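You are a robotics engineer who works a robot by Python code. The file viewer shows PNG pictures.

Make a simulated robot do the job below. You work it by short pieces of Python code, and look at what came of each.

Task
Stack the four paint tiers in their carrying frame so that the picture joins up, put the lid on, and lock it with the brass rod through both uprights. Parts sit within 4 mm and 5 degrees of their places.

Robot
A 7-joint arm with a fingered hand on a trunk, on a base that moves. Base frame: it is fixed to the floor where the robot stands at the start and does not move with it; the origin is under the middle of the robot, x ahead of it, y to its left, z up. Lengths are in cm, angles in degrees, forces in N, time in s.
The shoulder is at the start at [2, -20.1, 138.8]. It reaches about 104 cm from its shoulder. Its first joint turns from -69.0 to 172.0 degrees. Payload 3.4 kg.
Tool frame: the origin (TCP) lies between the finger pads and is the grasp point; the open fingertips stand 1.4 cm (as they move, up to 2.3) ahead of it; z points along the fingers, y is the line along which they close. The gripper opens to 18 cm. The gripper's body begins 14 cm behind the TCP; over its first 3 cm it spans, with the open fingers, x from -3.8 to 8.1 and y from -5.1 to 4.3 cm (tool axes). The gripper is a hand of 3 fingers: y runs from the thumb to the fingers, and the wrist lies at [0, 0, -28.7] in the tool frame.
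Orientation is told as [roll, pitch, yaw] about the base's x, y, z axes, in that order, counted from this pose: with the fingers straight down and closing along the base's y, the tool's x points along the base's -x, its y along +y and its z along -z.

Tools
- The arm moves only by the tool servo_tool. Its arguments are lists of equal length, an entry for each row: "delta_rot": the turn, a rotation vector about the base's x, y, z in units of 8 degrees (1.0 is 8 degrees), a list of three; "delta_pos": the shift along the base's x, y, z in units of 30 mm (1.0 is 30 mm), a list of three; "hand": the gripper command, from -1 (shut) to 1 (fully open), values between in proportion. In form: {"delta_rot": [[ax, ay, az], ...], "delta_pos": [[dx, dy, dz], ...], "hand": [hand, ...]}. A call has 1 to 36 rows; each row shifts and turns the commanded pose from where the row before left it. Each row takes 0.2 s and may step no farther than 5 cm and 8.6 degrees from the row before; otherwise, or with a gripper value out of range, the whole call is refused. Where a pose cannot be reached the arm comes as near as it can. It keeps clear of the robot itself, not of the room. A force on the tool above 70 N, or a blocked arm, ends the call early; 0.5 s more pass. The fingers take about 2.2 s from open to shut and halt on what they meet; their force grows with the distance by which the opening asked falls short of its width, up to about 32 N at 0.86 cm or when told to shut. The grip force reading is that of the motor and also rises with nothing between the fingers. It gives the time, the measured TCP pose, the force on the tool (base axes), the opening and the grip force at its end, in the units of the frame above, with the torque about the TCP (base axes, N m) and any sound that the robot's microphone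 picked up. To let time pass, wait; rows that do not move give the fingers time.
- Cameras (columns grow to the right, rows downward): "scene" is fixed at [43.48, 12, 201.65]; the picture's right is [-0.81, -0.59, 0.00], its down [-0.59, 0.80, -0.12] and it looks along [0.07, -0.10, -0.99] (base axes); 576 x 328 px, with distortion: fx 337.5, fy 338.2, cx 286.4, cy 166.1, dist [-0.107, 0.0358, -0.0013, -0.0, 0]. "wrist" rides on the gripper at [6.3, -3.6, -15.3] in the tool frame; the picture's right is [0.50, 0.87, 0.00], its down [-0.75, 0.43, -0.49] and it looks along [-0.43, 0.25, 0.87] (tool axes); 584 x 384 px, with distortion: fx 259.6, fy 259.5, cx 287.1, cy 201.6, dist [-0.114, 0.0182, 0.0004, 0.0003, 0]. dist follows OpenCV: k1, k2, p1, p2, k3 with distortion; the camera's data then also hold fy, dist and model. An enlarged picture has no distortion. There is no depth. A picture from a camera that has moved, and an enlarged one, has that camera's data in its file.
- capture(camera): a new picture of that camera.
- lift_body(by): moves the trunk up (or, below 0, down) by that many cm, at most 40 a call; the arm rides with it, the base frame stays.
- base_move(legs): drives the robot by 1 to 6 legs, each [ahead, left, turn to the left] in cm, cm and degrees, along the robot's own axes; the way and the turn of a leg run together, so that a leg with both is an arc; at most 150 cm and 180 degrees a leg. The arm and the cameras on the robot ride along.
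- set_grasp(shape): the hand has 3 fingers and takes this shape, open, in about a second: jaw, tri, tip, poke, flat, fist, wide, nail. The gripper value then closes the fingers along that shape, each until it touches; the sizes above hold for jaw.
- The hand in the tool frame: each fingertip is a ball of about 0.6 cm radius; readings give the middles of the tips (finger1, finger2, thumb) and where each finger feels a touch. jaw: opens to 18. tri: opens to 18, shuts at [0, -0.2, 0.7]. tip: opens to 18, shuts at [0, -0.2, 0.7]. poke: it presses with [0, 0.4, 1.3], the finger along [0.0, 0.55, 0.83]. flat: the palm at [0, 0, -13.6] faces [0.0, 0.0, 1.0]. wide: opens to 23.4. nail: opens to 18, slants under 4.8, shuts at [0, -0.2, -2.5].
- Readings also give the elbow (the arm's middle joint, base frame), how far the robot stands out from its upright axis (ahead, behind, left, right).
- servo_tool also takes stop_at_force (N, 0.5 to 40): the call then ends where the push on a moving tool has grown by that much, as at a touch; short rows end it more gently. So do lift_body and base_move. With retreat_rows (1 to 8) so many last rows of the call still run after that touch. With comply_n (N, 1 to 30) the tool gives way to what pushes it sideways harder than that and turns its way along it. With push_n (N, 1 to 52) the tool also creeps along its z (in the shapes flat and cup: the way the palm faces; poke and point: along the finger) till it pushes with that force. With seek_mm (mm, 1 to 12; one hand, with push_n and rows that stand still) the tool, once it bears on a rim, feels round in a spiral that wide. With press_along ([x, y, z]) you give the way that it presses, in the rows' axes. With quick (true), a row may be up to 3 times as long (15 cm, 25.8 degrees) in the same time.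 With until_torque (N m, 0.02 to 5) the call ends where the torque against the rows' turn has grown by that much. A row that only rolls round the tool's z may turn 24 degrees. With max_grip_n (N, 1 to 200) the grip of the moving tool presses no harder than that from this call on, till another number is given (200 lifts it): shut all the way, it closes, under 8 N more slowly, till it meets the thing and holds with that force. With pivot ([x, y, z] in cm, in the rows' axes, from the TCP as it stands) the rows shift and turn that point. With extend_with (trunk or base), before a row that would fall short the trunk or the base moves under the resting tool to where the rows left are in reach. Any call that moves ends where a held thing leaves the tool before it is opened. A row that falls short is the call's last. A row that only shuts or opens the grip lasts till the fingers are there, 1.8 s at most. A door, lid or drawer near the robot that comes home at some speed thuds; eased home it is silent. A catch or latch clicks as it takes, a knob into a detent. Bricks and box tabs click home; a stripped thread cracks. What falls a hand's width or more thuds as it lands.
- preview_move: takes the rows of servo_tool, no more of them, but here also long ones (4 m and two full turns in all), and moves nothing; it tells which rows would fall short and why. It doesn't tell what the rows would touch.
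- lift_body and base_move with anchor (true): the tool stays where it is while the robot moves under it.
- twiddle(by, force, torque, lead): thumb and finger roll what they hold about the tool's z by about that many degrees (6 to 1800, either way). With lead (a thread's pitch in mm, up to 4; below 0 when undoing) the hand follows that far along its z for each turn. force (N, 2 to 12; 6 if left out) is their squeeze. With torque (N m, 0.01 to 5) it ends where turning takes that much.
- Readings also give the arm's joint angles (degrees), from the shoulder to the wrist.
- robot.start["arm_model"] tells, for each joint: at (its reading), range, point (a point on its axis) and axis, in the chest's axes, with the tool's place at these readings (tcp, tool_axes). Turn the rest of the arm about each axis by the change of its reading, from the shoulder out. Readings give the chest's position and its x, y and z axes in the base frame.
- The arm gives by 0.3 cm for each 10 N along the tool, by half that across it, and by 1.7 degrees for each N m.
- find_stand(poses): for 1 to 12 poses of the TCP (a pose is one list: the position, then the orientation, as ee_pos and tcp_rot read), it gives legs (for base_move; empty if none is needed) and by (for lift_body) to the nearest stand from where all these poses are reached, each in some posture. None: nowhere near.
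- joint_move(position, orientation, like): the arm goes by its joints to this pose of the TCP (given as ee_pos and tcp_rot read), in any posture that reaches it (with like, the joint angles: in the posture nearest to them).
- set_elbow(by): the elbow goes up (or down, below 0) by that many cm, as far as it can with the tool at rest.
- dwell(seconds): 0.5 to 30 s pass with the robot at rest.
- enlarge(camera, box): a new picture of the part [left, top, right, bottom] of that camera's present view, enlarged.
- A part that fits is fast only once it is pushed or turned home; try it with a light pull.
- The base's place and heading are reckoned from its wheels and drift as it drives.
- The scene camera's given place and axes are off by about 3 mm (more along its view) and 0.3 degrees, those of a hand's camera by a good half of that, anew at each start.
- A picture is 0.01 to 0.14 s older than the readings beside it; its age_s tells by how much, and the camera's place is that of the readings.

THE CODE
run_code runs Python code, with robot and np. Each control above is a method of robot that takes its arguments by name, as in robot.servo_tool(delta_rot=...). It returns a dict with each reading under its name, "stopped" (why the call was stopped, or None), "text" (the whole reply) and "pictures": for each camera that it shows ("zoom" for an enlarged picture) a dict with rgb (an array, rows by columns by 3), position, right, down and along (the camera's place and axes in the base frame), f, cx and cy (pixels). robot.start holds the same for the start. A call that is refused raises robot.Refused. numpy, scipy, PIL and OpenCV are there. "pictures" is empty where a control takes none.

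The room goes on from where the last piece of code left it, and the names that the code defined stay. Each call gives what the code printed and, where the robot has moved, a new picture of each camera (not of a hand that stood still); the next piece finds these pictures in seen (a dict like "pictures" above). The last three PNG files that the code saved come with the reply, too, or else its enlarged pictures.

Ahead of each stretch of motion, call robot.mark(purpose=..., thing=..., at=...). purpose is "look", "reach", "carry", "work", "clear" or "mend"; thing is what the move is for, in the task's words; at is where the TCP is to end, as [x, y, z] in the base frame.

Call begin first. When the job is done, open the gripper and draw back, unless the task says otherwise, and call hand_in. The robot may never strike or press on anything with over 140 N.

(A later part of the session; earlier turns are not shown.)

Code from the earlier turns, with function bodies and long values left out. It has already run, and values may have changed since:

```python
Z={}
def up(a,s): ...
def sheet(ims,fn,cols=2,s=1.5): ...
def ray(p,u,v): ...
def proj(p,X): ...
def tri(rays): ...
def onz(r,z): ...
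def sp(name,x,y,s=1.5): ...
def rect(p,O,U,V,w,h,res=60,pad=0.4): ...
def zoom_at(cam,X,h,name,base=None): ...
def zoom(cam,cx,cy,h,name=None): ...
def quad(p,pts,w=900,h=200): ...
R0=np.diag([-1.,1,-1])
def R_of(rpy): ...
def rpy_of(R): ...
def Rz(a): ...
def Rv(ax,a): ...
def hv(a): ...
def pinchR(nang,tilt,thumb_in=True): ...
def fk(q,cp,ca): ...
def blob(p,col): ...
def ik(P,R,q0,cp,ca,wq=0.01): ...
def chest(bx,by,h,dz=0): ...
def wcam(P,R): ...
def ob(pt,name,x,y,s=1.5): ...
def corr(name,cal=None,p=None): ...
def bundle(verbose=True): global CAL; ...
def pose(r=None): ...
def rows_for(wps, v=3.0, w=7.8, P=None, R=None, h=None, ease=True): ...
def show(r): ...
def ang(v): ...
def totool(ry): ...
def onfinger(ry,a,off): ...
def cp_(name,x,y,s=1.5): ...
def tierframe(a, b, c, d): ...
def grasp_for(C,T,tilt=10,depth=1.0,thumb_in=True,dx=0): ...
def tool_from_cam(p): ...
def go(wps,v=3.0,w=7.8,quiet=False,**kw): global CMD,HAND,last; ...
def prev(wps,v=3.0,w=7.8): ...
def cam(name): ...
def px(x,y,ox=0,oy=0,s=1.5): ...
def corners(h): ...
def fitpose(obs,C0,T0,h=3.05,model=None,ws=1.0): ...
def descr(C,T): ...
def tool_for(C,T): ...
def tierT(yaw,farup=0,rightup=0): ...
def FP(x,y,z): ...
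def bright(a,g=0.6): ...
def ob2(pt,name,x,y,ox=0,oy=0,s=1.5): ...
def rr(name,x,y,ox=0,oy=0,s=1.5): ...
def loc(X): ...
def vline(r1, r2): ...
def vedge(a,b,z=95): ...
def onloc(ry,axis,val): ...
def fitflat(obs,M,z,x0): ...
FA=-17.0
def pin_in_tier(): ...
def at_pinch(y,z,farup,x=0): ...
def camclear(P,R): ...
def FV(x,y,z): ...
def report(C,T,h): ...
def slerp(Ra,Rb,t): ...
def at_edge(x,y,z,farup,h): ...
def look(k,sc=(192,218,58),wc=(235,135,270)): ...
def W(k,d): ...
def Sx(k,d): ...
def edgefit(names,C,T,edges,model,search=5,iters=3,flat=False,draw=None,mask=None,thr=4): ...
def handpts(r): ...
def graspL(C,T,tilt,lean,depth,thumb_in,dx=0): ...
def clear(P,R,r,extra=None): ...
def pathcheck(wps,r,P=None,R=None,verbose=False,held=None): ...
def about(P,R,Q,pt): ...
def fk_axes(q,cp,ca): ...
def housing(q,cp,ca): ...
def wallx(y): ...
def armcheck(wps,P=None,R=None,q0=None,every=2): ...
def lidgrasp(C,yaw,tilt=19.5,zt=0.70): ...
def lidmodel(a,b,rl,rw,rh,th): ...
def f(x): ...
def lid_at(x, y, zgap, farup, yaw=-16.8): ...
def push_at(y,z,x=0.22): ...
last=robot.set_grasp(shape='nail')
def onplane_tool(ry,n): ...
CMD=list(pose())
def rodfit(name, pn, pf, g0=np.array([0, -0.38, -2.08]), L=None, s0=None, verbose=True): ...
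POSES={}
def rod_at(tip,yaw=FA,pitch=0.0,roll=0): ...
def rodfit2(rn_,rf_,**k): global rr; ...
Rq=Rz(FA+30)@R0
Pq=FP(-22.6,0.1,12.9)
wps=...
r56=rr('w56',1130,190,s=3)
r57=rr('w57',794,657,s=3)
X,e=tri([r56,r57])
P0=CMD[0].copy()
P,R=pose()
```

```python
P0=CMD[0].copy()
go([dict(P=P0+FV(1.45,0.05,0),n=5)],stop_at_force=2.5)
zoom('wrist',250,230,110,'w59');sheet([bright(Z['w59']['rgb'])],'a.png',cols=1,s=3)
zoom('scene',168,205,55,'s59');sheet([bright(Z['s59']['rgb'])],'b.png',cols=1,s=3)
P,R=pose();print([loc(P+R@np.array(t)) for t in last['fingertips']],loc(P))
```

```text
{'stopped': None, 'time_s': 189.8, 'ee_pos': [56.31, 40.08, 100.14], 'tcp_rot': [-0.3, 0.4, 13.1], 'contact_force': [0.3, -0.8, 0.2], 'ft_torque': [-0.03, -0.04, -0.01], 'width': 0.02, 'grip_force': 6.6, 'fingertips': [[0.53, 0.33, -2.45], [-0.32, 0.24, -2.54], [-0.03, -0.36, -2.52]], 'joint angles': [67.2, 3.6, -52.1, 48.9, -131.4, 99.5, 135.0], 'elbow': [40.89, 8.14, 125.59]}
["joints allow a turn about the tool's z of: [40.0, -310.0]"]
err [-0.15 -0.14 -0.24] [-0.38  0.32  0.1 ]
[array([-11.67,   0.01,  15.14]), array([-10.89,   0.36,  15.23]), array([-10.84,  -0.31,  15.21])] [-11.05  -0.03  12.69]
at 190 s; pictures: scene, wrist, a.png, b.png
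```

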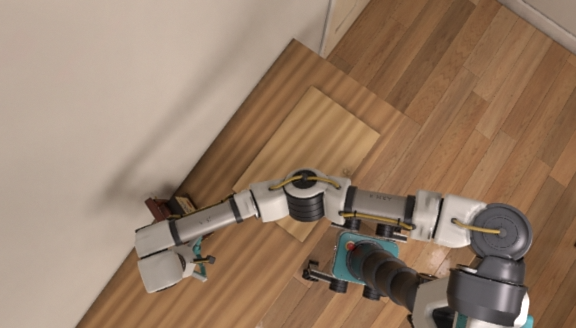

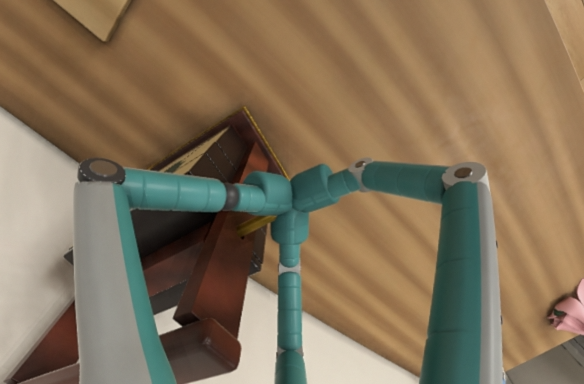

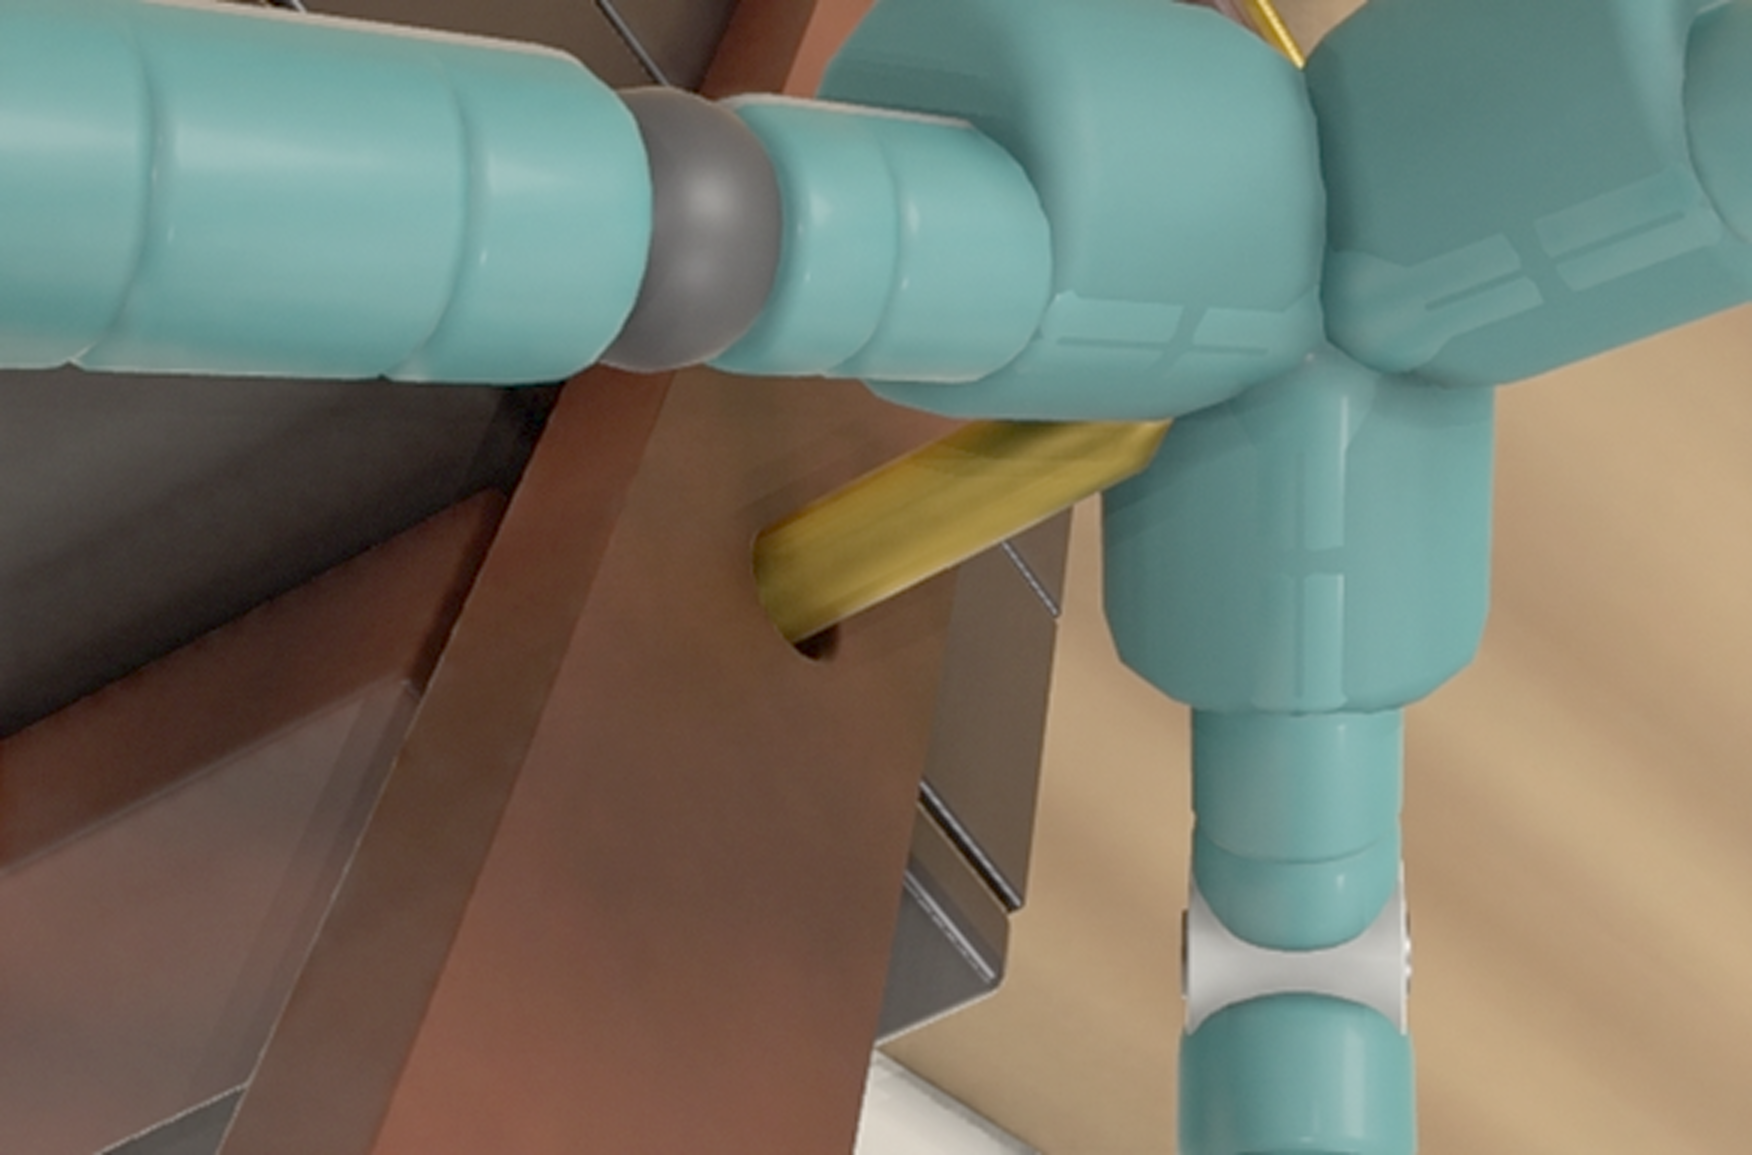

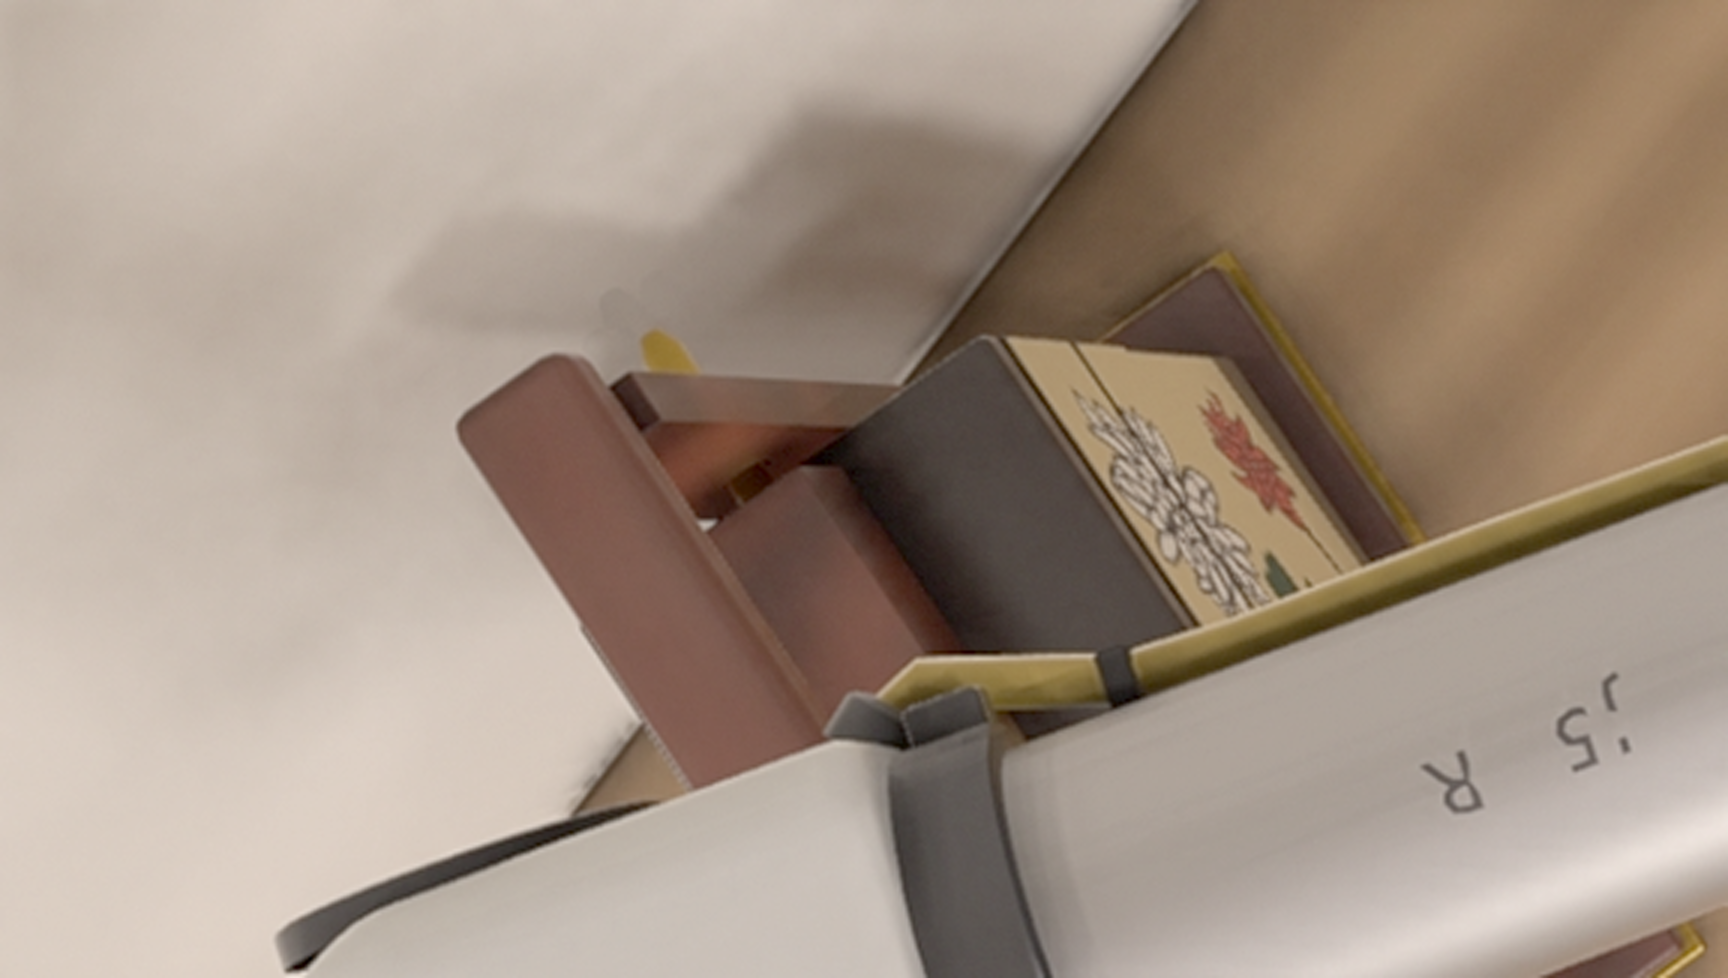

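```python
zt=15.4
tipF=onloc(rr('s59',650,334,s=3),2,zt);print('far tip',tipF)
print('far inner face at hole',onloc(rr('s59',746,473,s=3),2,zt))
print('far upright outer/inner edge',onloc(rr('s59',720,376,s=3),1,-1.45),onloc(rr('s59',740,425,s=3),1,-1.45))
print('rod length by scene',np.linalg.norm(onz(rr('s35r',1181,857,s=3),87.24)-onz(rr('s35r',521,103,s=3),87.24)))
print('near hole scene',onloc(rr('s52z',661.3,253.8,s=3),2,15.5))
# wrist: shoulder of the taper vs the hole
a=onloc(rr('w59',1146,466,s=3),2,15.38);b=onloc(rr('w59',812,632,s=3),2,15.38);print(a,b,b-a)
```

```text
far tip [ 9.63  0.04 15.4 ]
far inner face at hole [ 6.69  0.01 15.4 ]
far upright outer/inner edge [ 7.59 -1.45 18.47] [ 6.58 -1.45 19.05]
rod length by scene 19.79646772844414
near hole scene [-7.62  0.   15.5 ]
[-9.77  0.57 15.38] [-7.46  0.6  15.38] [2.32 0.03 0.  ]
at 190 s; pictures: none, as the robot has not moved
```

```python
go([dict(P=CMD[0]+FV(0.32,0.03,0.06),n=2)],stop_at_force=2.5)
zoom('scene',168,205,55,'s60');sheet([bright(Z['s60']['rgb'])],'b.png',cols=1,s=3)
im=up(bright(Z['s60']['rgb']),3).astype(int);m=(im[...,0]-im[...,2]>70)&(im[...,1]-im[...,2]>50);m[:250]=0;m[372:]=0;m[:,:560]=0;m[:,760:]=0
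ys,xs=np.nonzero(m);k=(xs*0.57+ys*0.82);i=np.argsort(k)[:25];print(xs[i].mean(),ys[i].mean(),onloc(rr('s60',xs[i].mean(),ys[i].mean(),s=3),2,15.4))
P,R=pose();print(loc(P))
```

```text
{'stopped': None, 'time_s': 190.6, 'ee_pos': [56.63, 40.12, 100.27], 'tcp_rot': [-0.3, 0.4, 13.1], 'contact_force': [-0.4, -0.2, -0.2], 'ft_torque': [-0.04, -0.01, 0.01], 'width': 0.02, 'grip_force': 7.1, 'fingertips': [[0.53, 0.33, -2.45], [-0.41, 0.25, -2.48], [-0.03, -0.36, -2.52]], 'joint angles': [67.4, 3.5, -52.0, 48.6, -131.4, 99.4, 134.7], 'elbow': [40.87, 7.69, 126.06]}
["joints allow a turn about the tool's z of: [40.0, -310.0]"]
err [-0.15 -0.04 -0.17] [-0.38  0.32  0.1 ]
642.44 324.48 [ 9.84  0.06 15.4 ]
[-10.76   0.1   12.82]
at 191 s; pictures: scene, wrist, b.png
```

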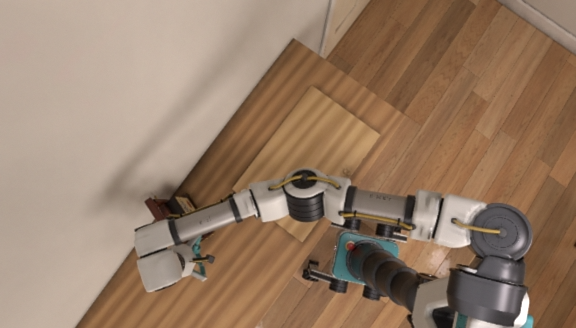

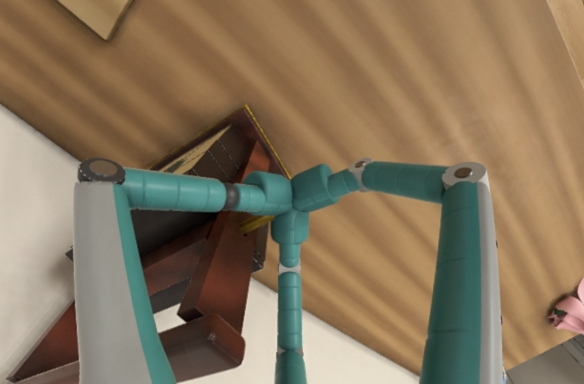

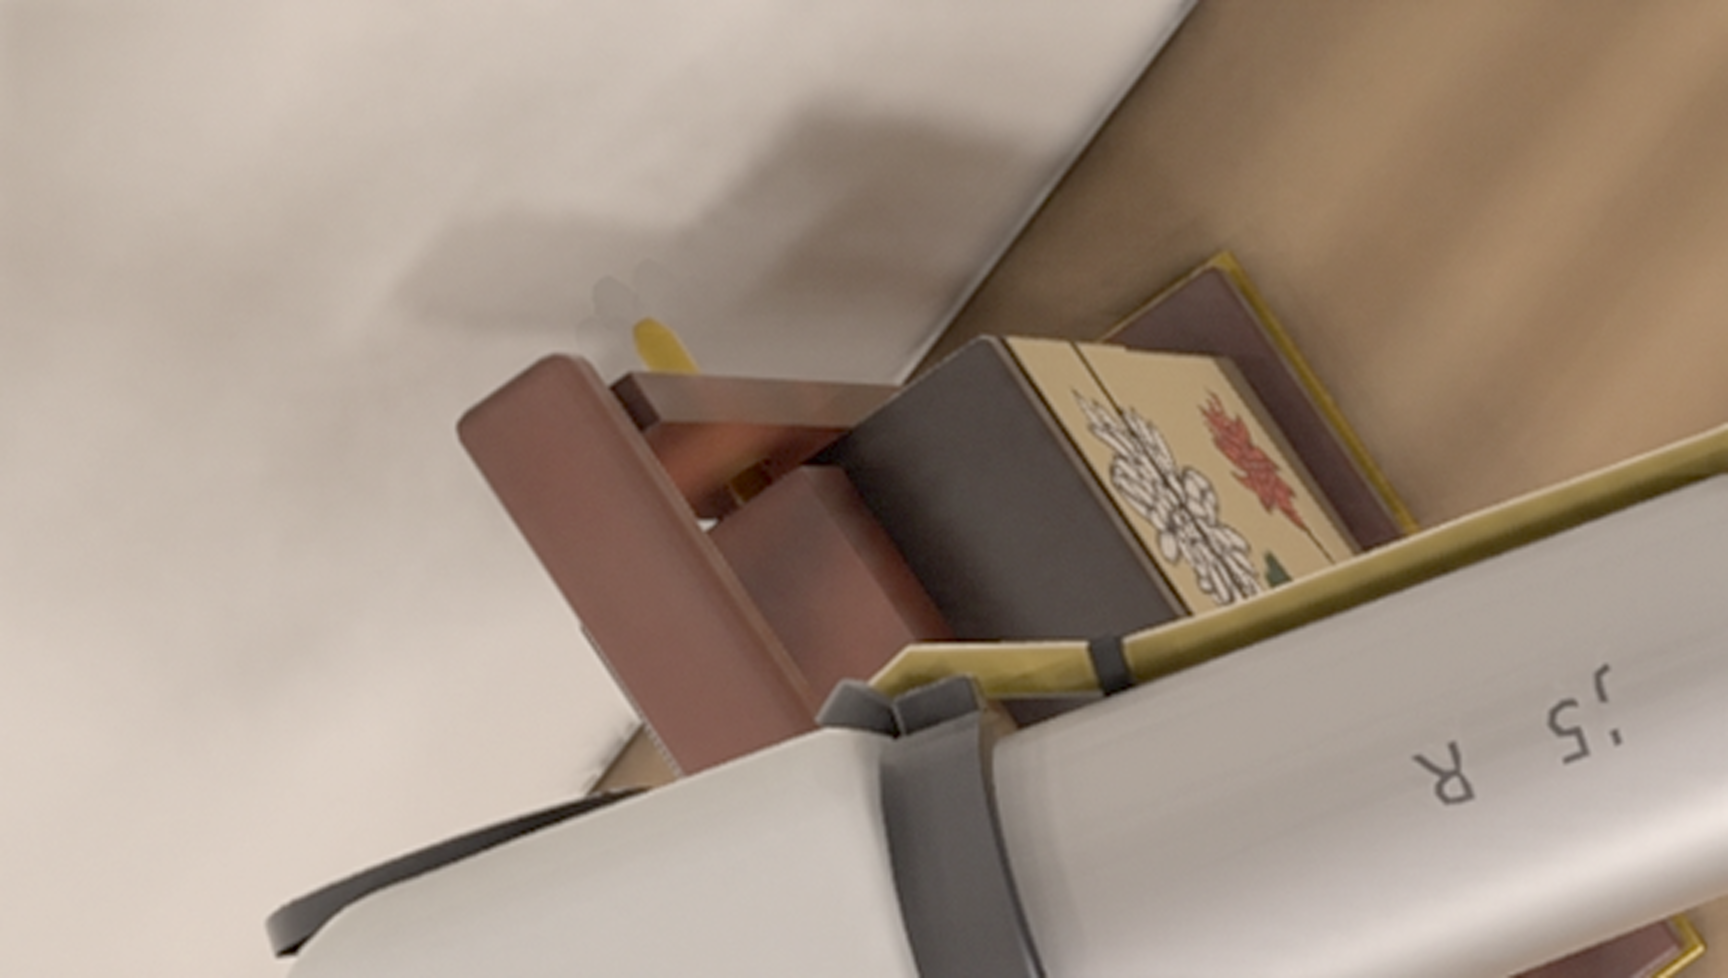

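```python
P0=CMD[0].copy();Pe=FP(-24,-13,21);Re=Rz(FA+22)@R0
wps=[dict(P=P0+FV(-1.5,0,0),n=1),dict(P=P0+FV(-6,-1,1.5),h=-0.8,n=2),dict(P=Pe,R=Re,h=0.6,n=7),dict(h=1,n=2)]
robot.mark(purpose='clear',thing='brass rod',at=[float(x) for x in Pe])
go(wps,max_grip_n=200)
zoom('scene',180,222,72,'s61');sheet([bright(Z['s61']['rgb'])],'a.png',cols=1,s=3)
P,R=pose();p=last['pictures']['wrist'] if last['pictures'] else None
uv=proj(robot.capture(camera='wrist')['pictures']['wrist'],FP(0,0,10))[0];print(uv)
zoom('wrist',uv[0],uv[1],170,'w61');sheet([bright(Z['w61']['rgb'])],'b.png',cols=1,s=3)
```

```text
{'stopped': None, 'time_s': 194.7, 'ee_pos': [40.1, 31.39, 108.08], 'tcp_rot': [-0.1, 0.4, 5.5], 'contact_force': [0.3, 0.3, 0.2], 'ft_torque': [0.0, -0.01, -0.01], 'width': 17.98, 'grip_force': 0.1, 'fingertips': [[8.35, 4.84, 0.82], [-8.27, 4.79, 0.8], [0.0, -9.64, 0.84]], 'joint angles': [62.7, 17.6, -56.2, 95.8, -115.8, 115.1, 173.0], 'elbow': [42.3, -1.2, 123.3]}
['mean force: [-0.24, -0.32, 0.17]', "joints allow a turn about the tool's z of: [0.0, -350.0]"]
err [-0.04 -0.07 -0.37] [-0.14  0.39  0.5 ]
[214.42 303.2 ]
at 195 s; pictures: scene, wrist, a.png, b.png
```

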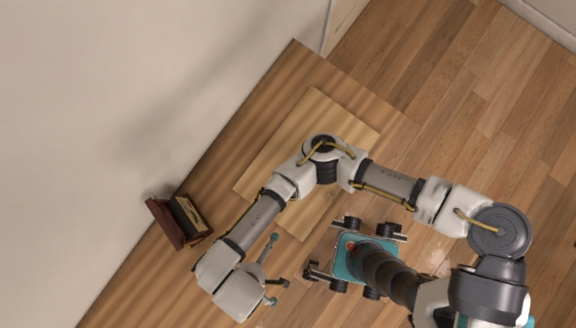

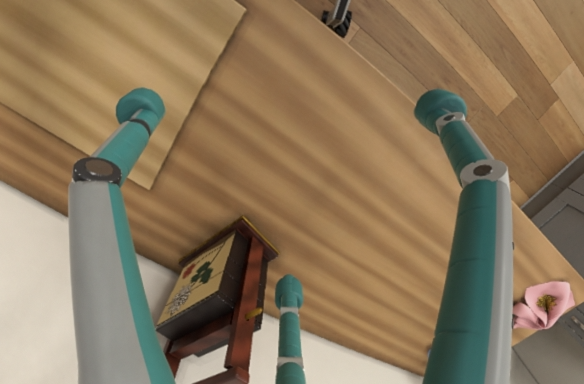

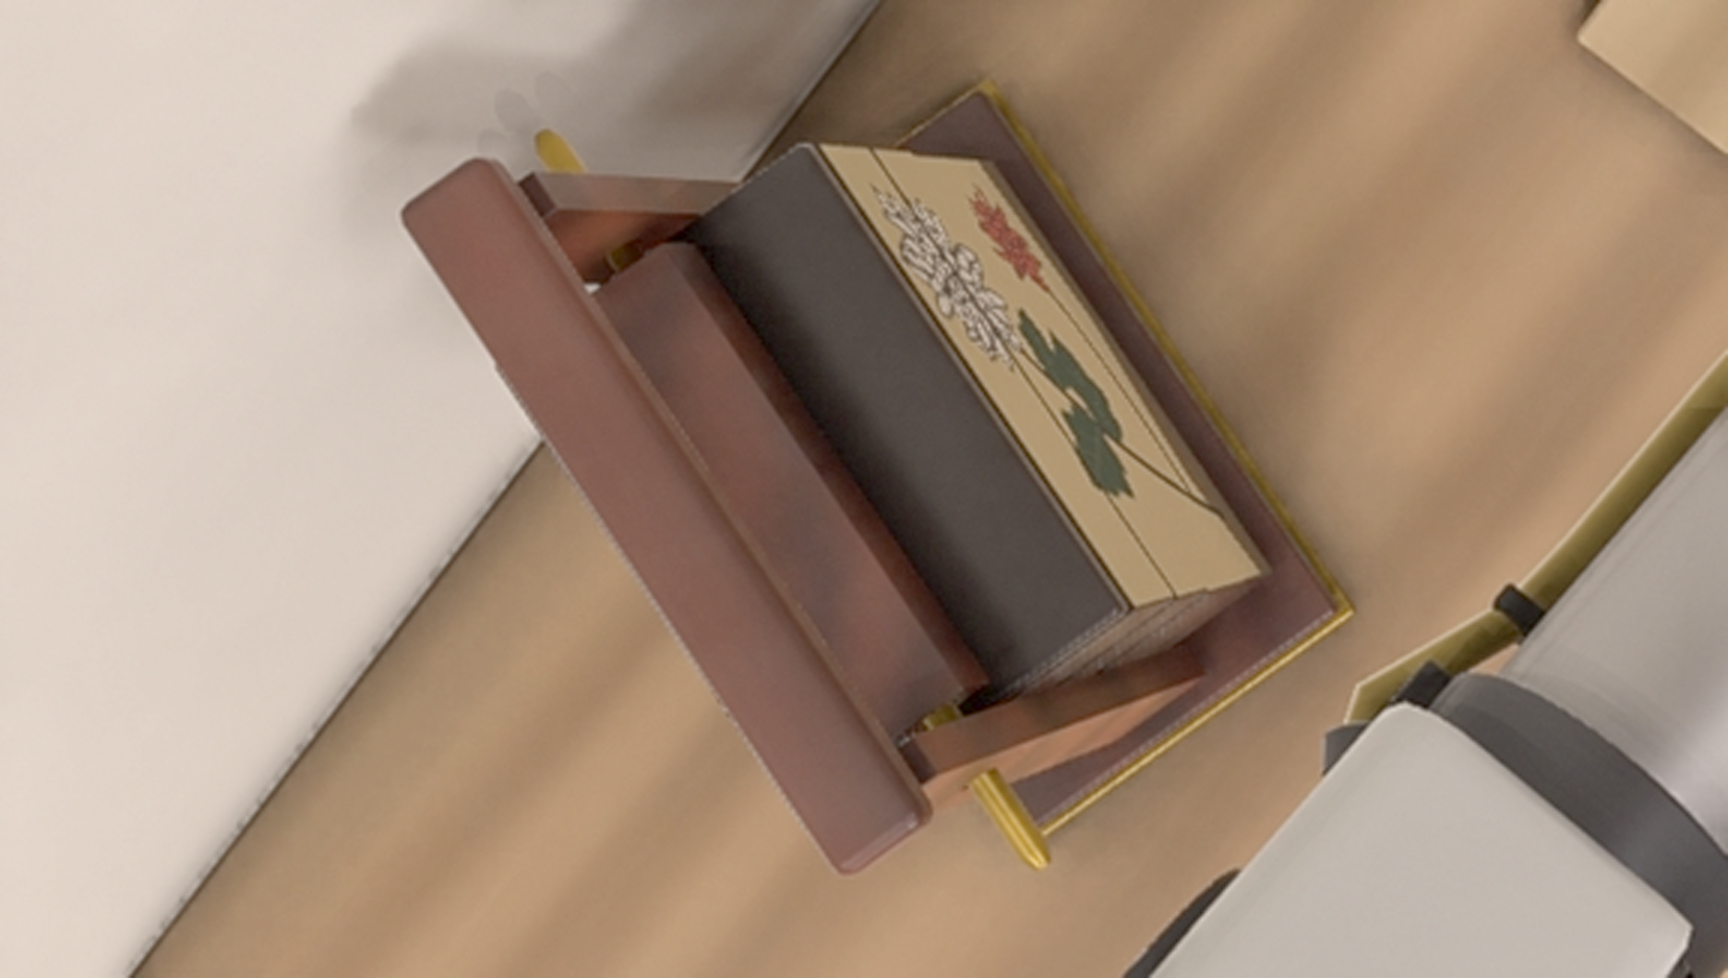

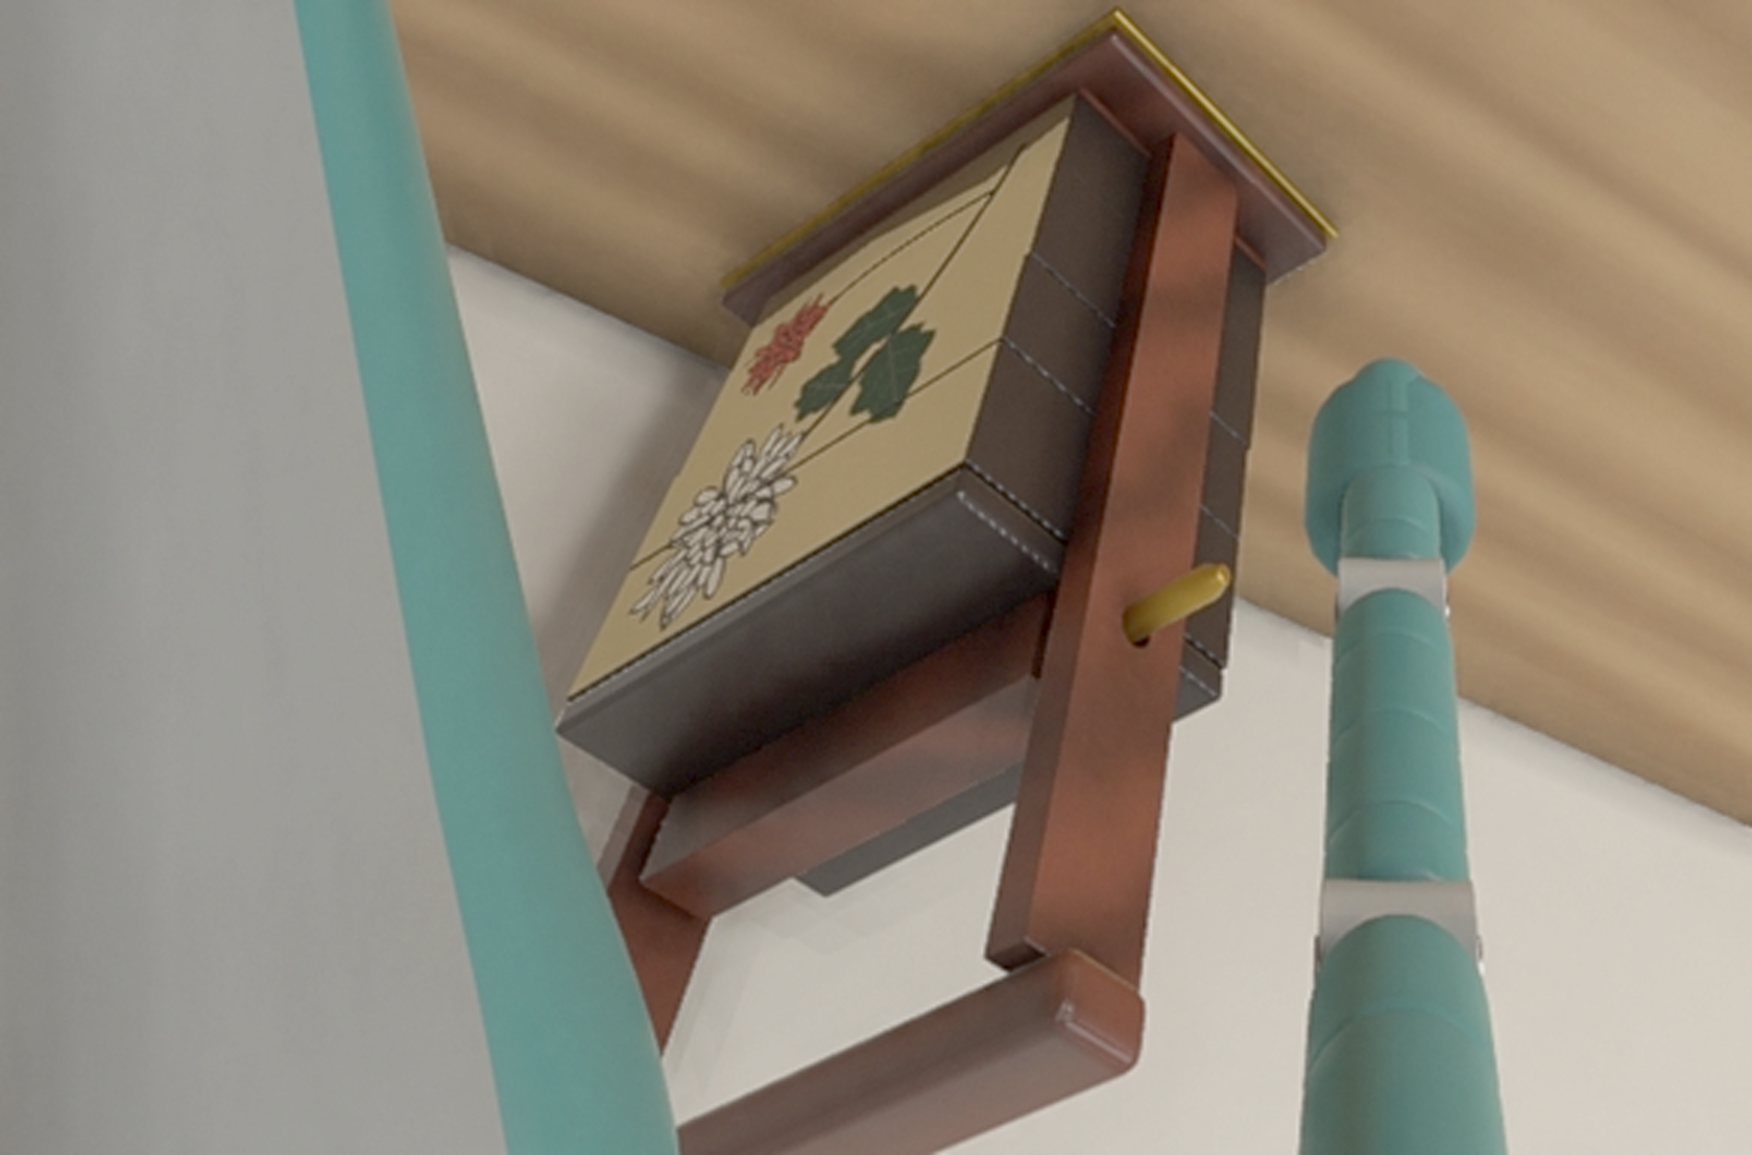

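```python
print('rod ends',onloc(rr('s61',542,133,s=3),2,15.4),onloc(rr('s61',1041,864,s=3),2,15.4),'near face',onloc(rr('s61',984,778,s=3),2,15.45))
for nm,v,z in[('lid near-left',(1122,607),14.2),('lid near-right',(809,143),14.2),('yellow top',(1135,608),13.5),('yellow bottom',(1176,596),10.0),('red bottom',(1208,592),7.1),('blue bottom',(1272,574),0.3)]:
    print(nm,onloc(rr('s61',*v,s=3),2,z))
for nm,v,z in[('blue bottom',(1076,96),0.3),('green top',(1030,255),7.1),('red top',(1001,340),10.0),('yellow top',(964,461),13.5),('lid',(958,490),14.2)]:
    print('wrist',nm,onloc(rr('w61',*v,s=3),2,z))
print('frame corner now/before',onloc(rr('s61',1355,611,s=3),2,-1.0),onloc(rr('s35',1486,652,s=3),2,-1.0))
```

```text
rod ends [ 9.9   0.04 15.4 ] [-9.91 -0.09 15.4 ] near face [-7.64 -0.12 15.45]
lid near-left [-6.24 -4.33 14.2 ]
lid near-right [ 6.48 -4.37 14.2 ]
yellow top [-6.36 -4.37 13.5 ]
yellow bottom [-6.37 -4.41 10.  ]
red bottom [-6.49 -4.37  7.1 ]
blue bottom [-6.49 -4.32  0.3 ]
wrist blue bottom [-6.16 -4.15  0.3 ]
wrist green top [-6.24 -4.15  7.1 ]
wrist red top [-6.18 -4.21 10.  ]
wrist yellow top [-6.17 -4.21 13.5 ]
wrist lid [-6.16 -4.14 14.2 ]
frame corner now/before [-8.42 -5.23 -1.  ] [-8.42 -5.23 -1.  ]
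at 195 s; pictures: none, as the robot has not moved
```

Request:
hand_in()

```text
Handed in.
```

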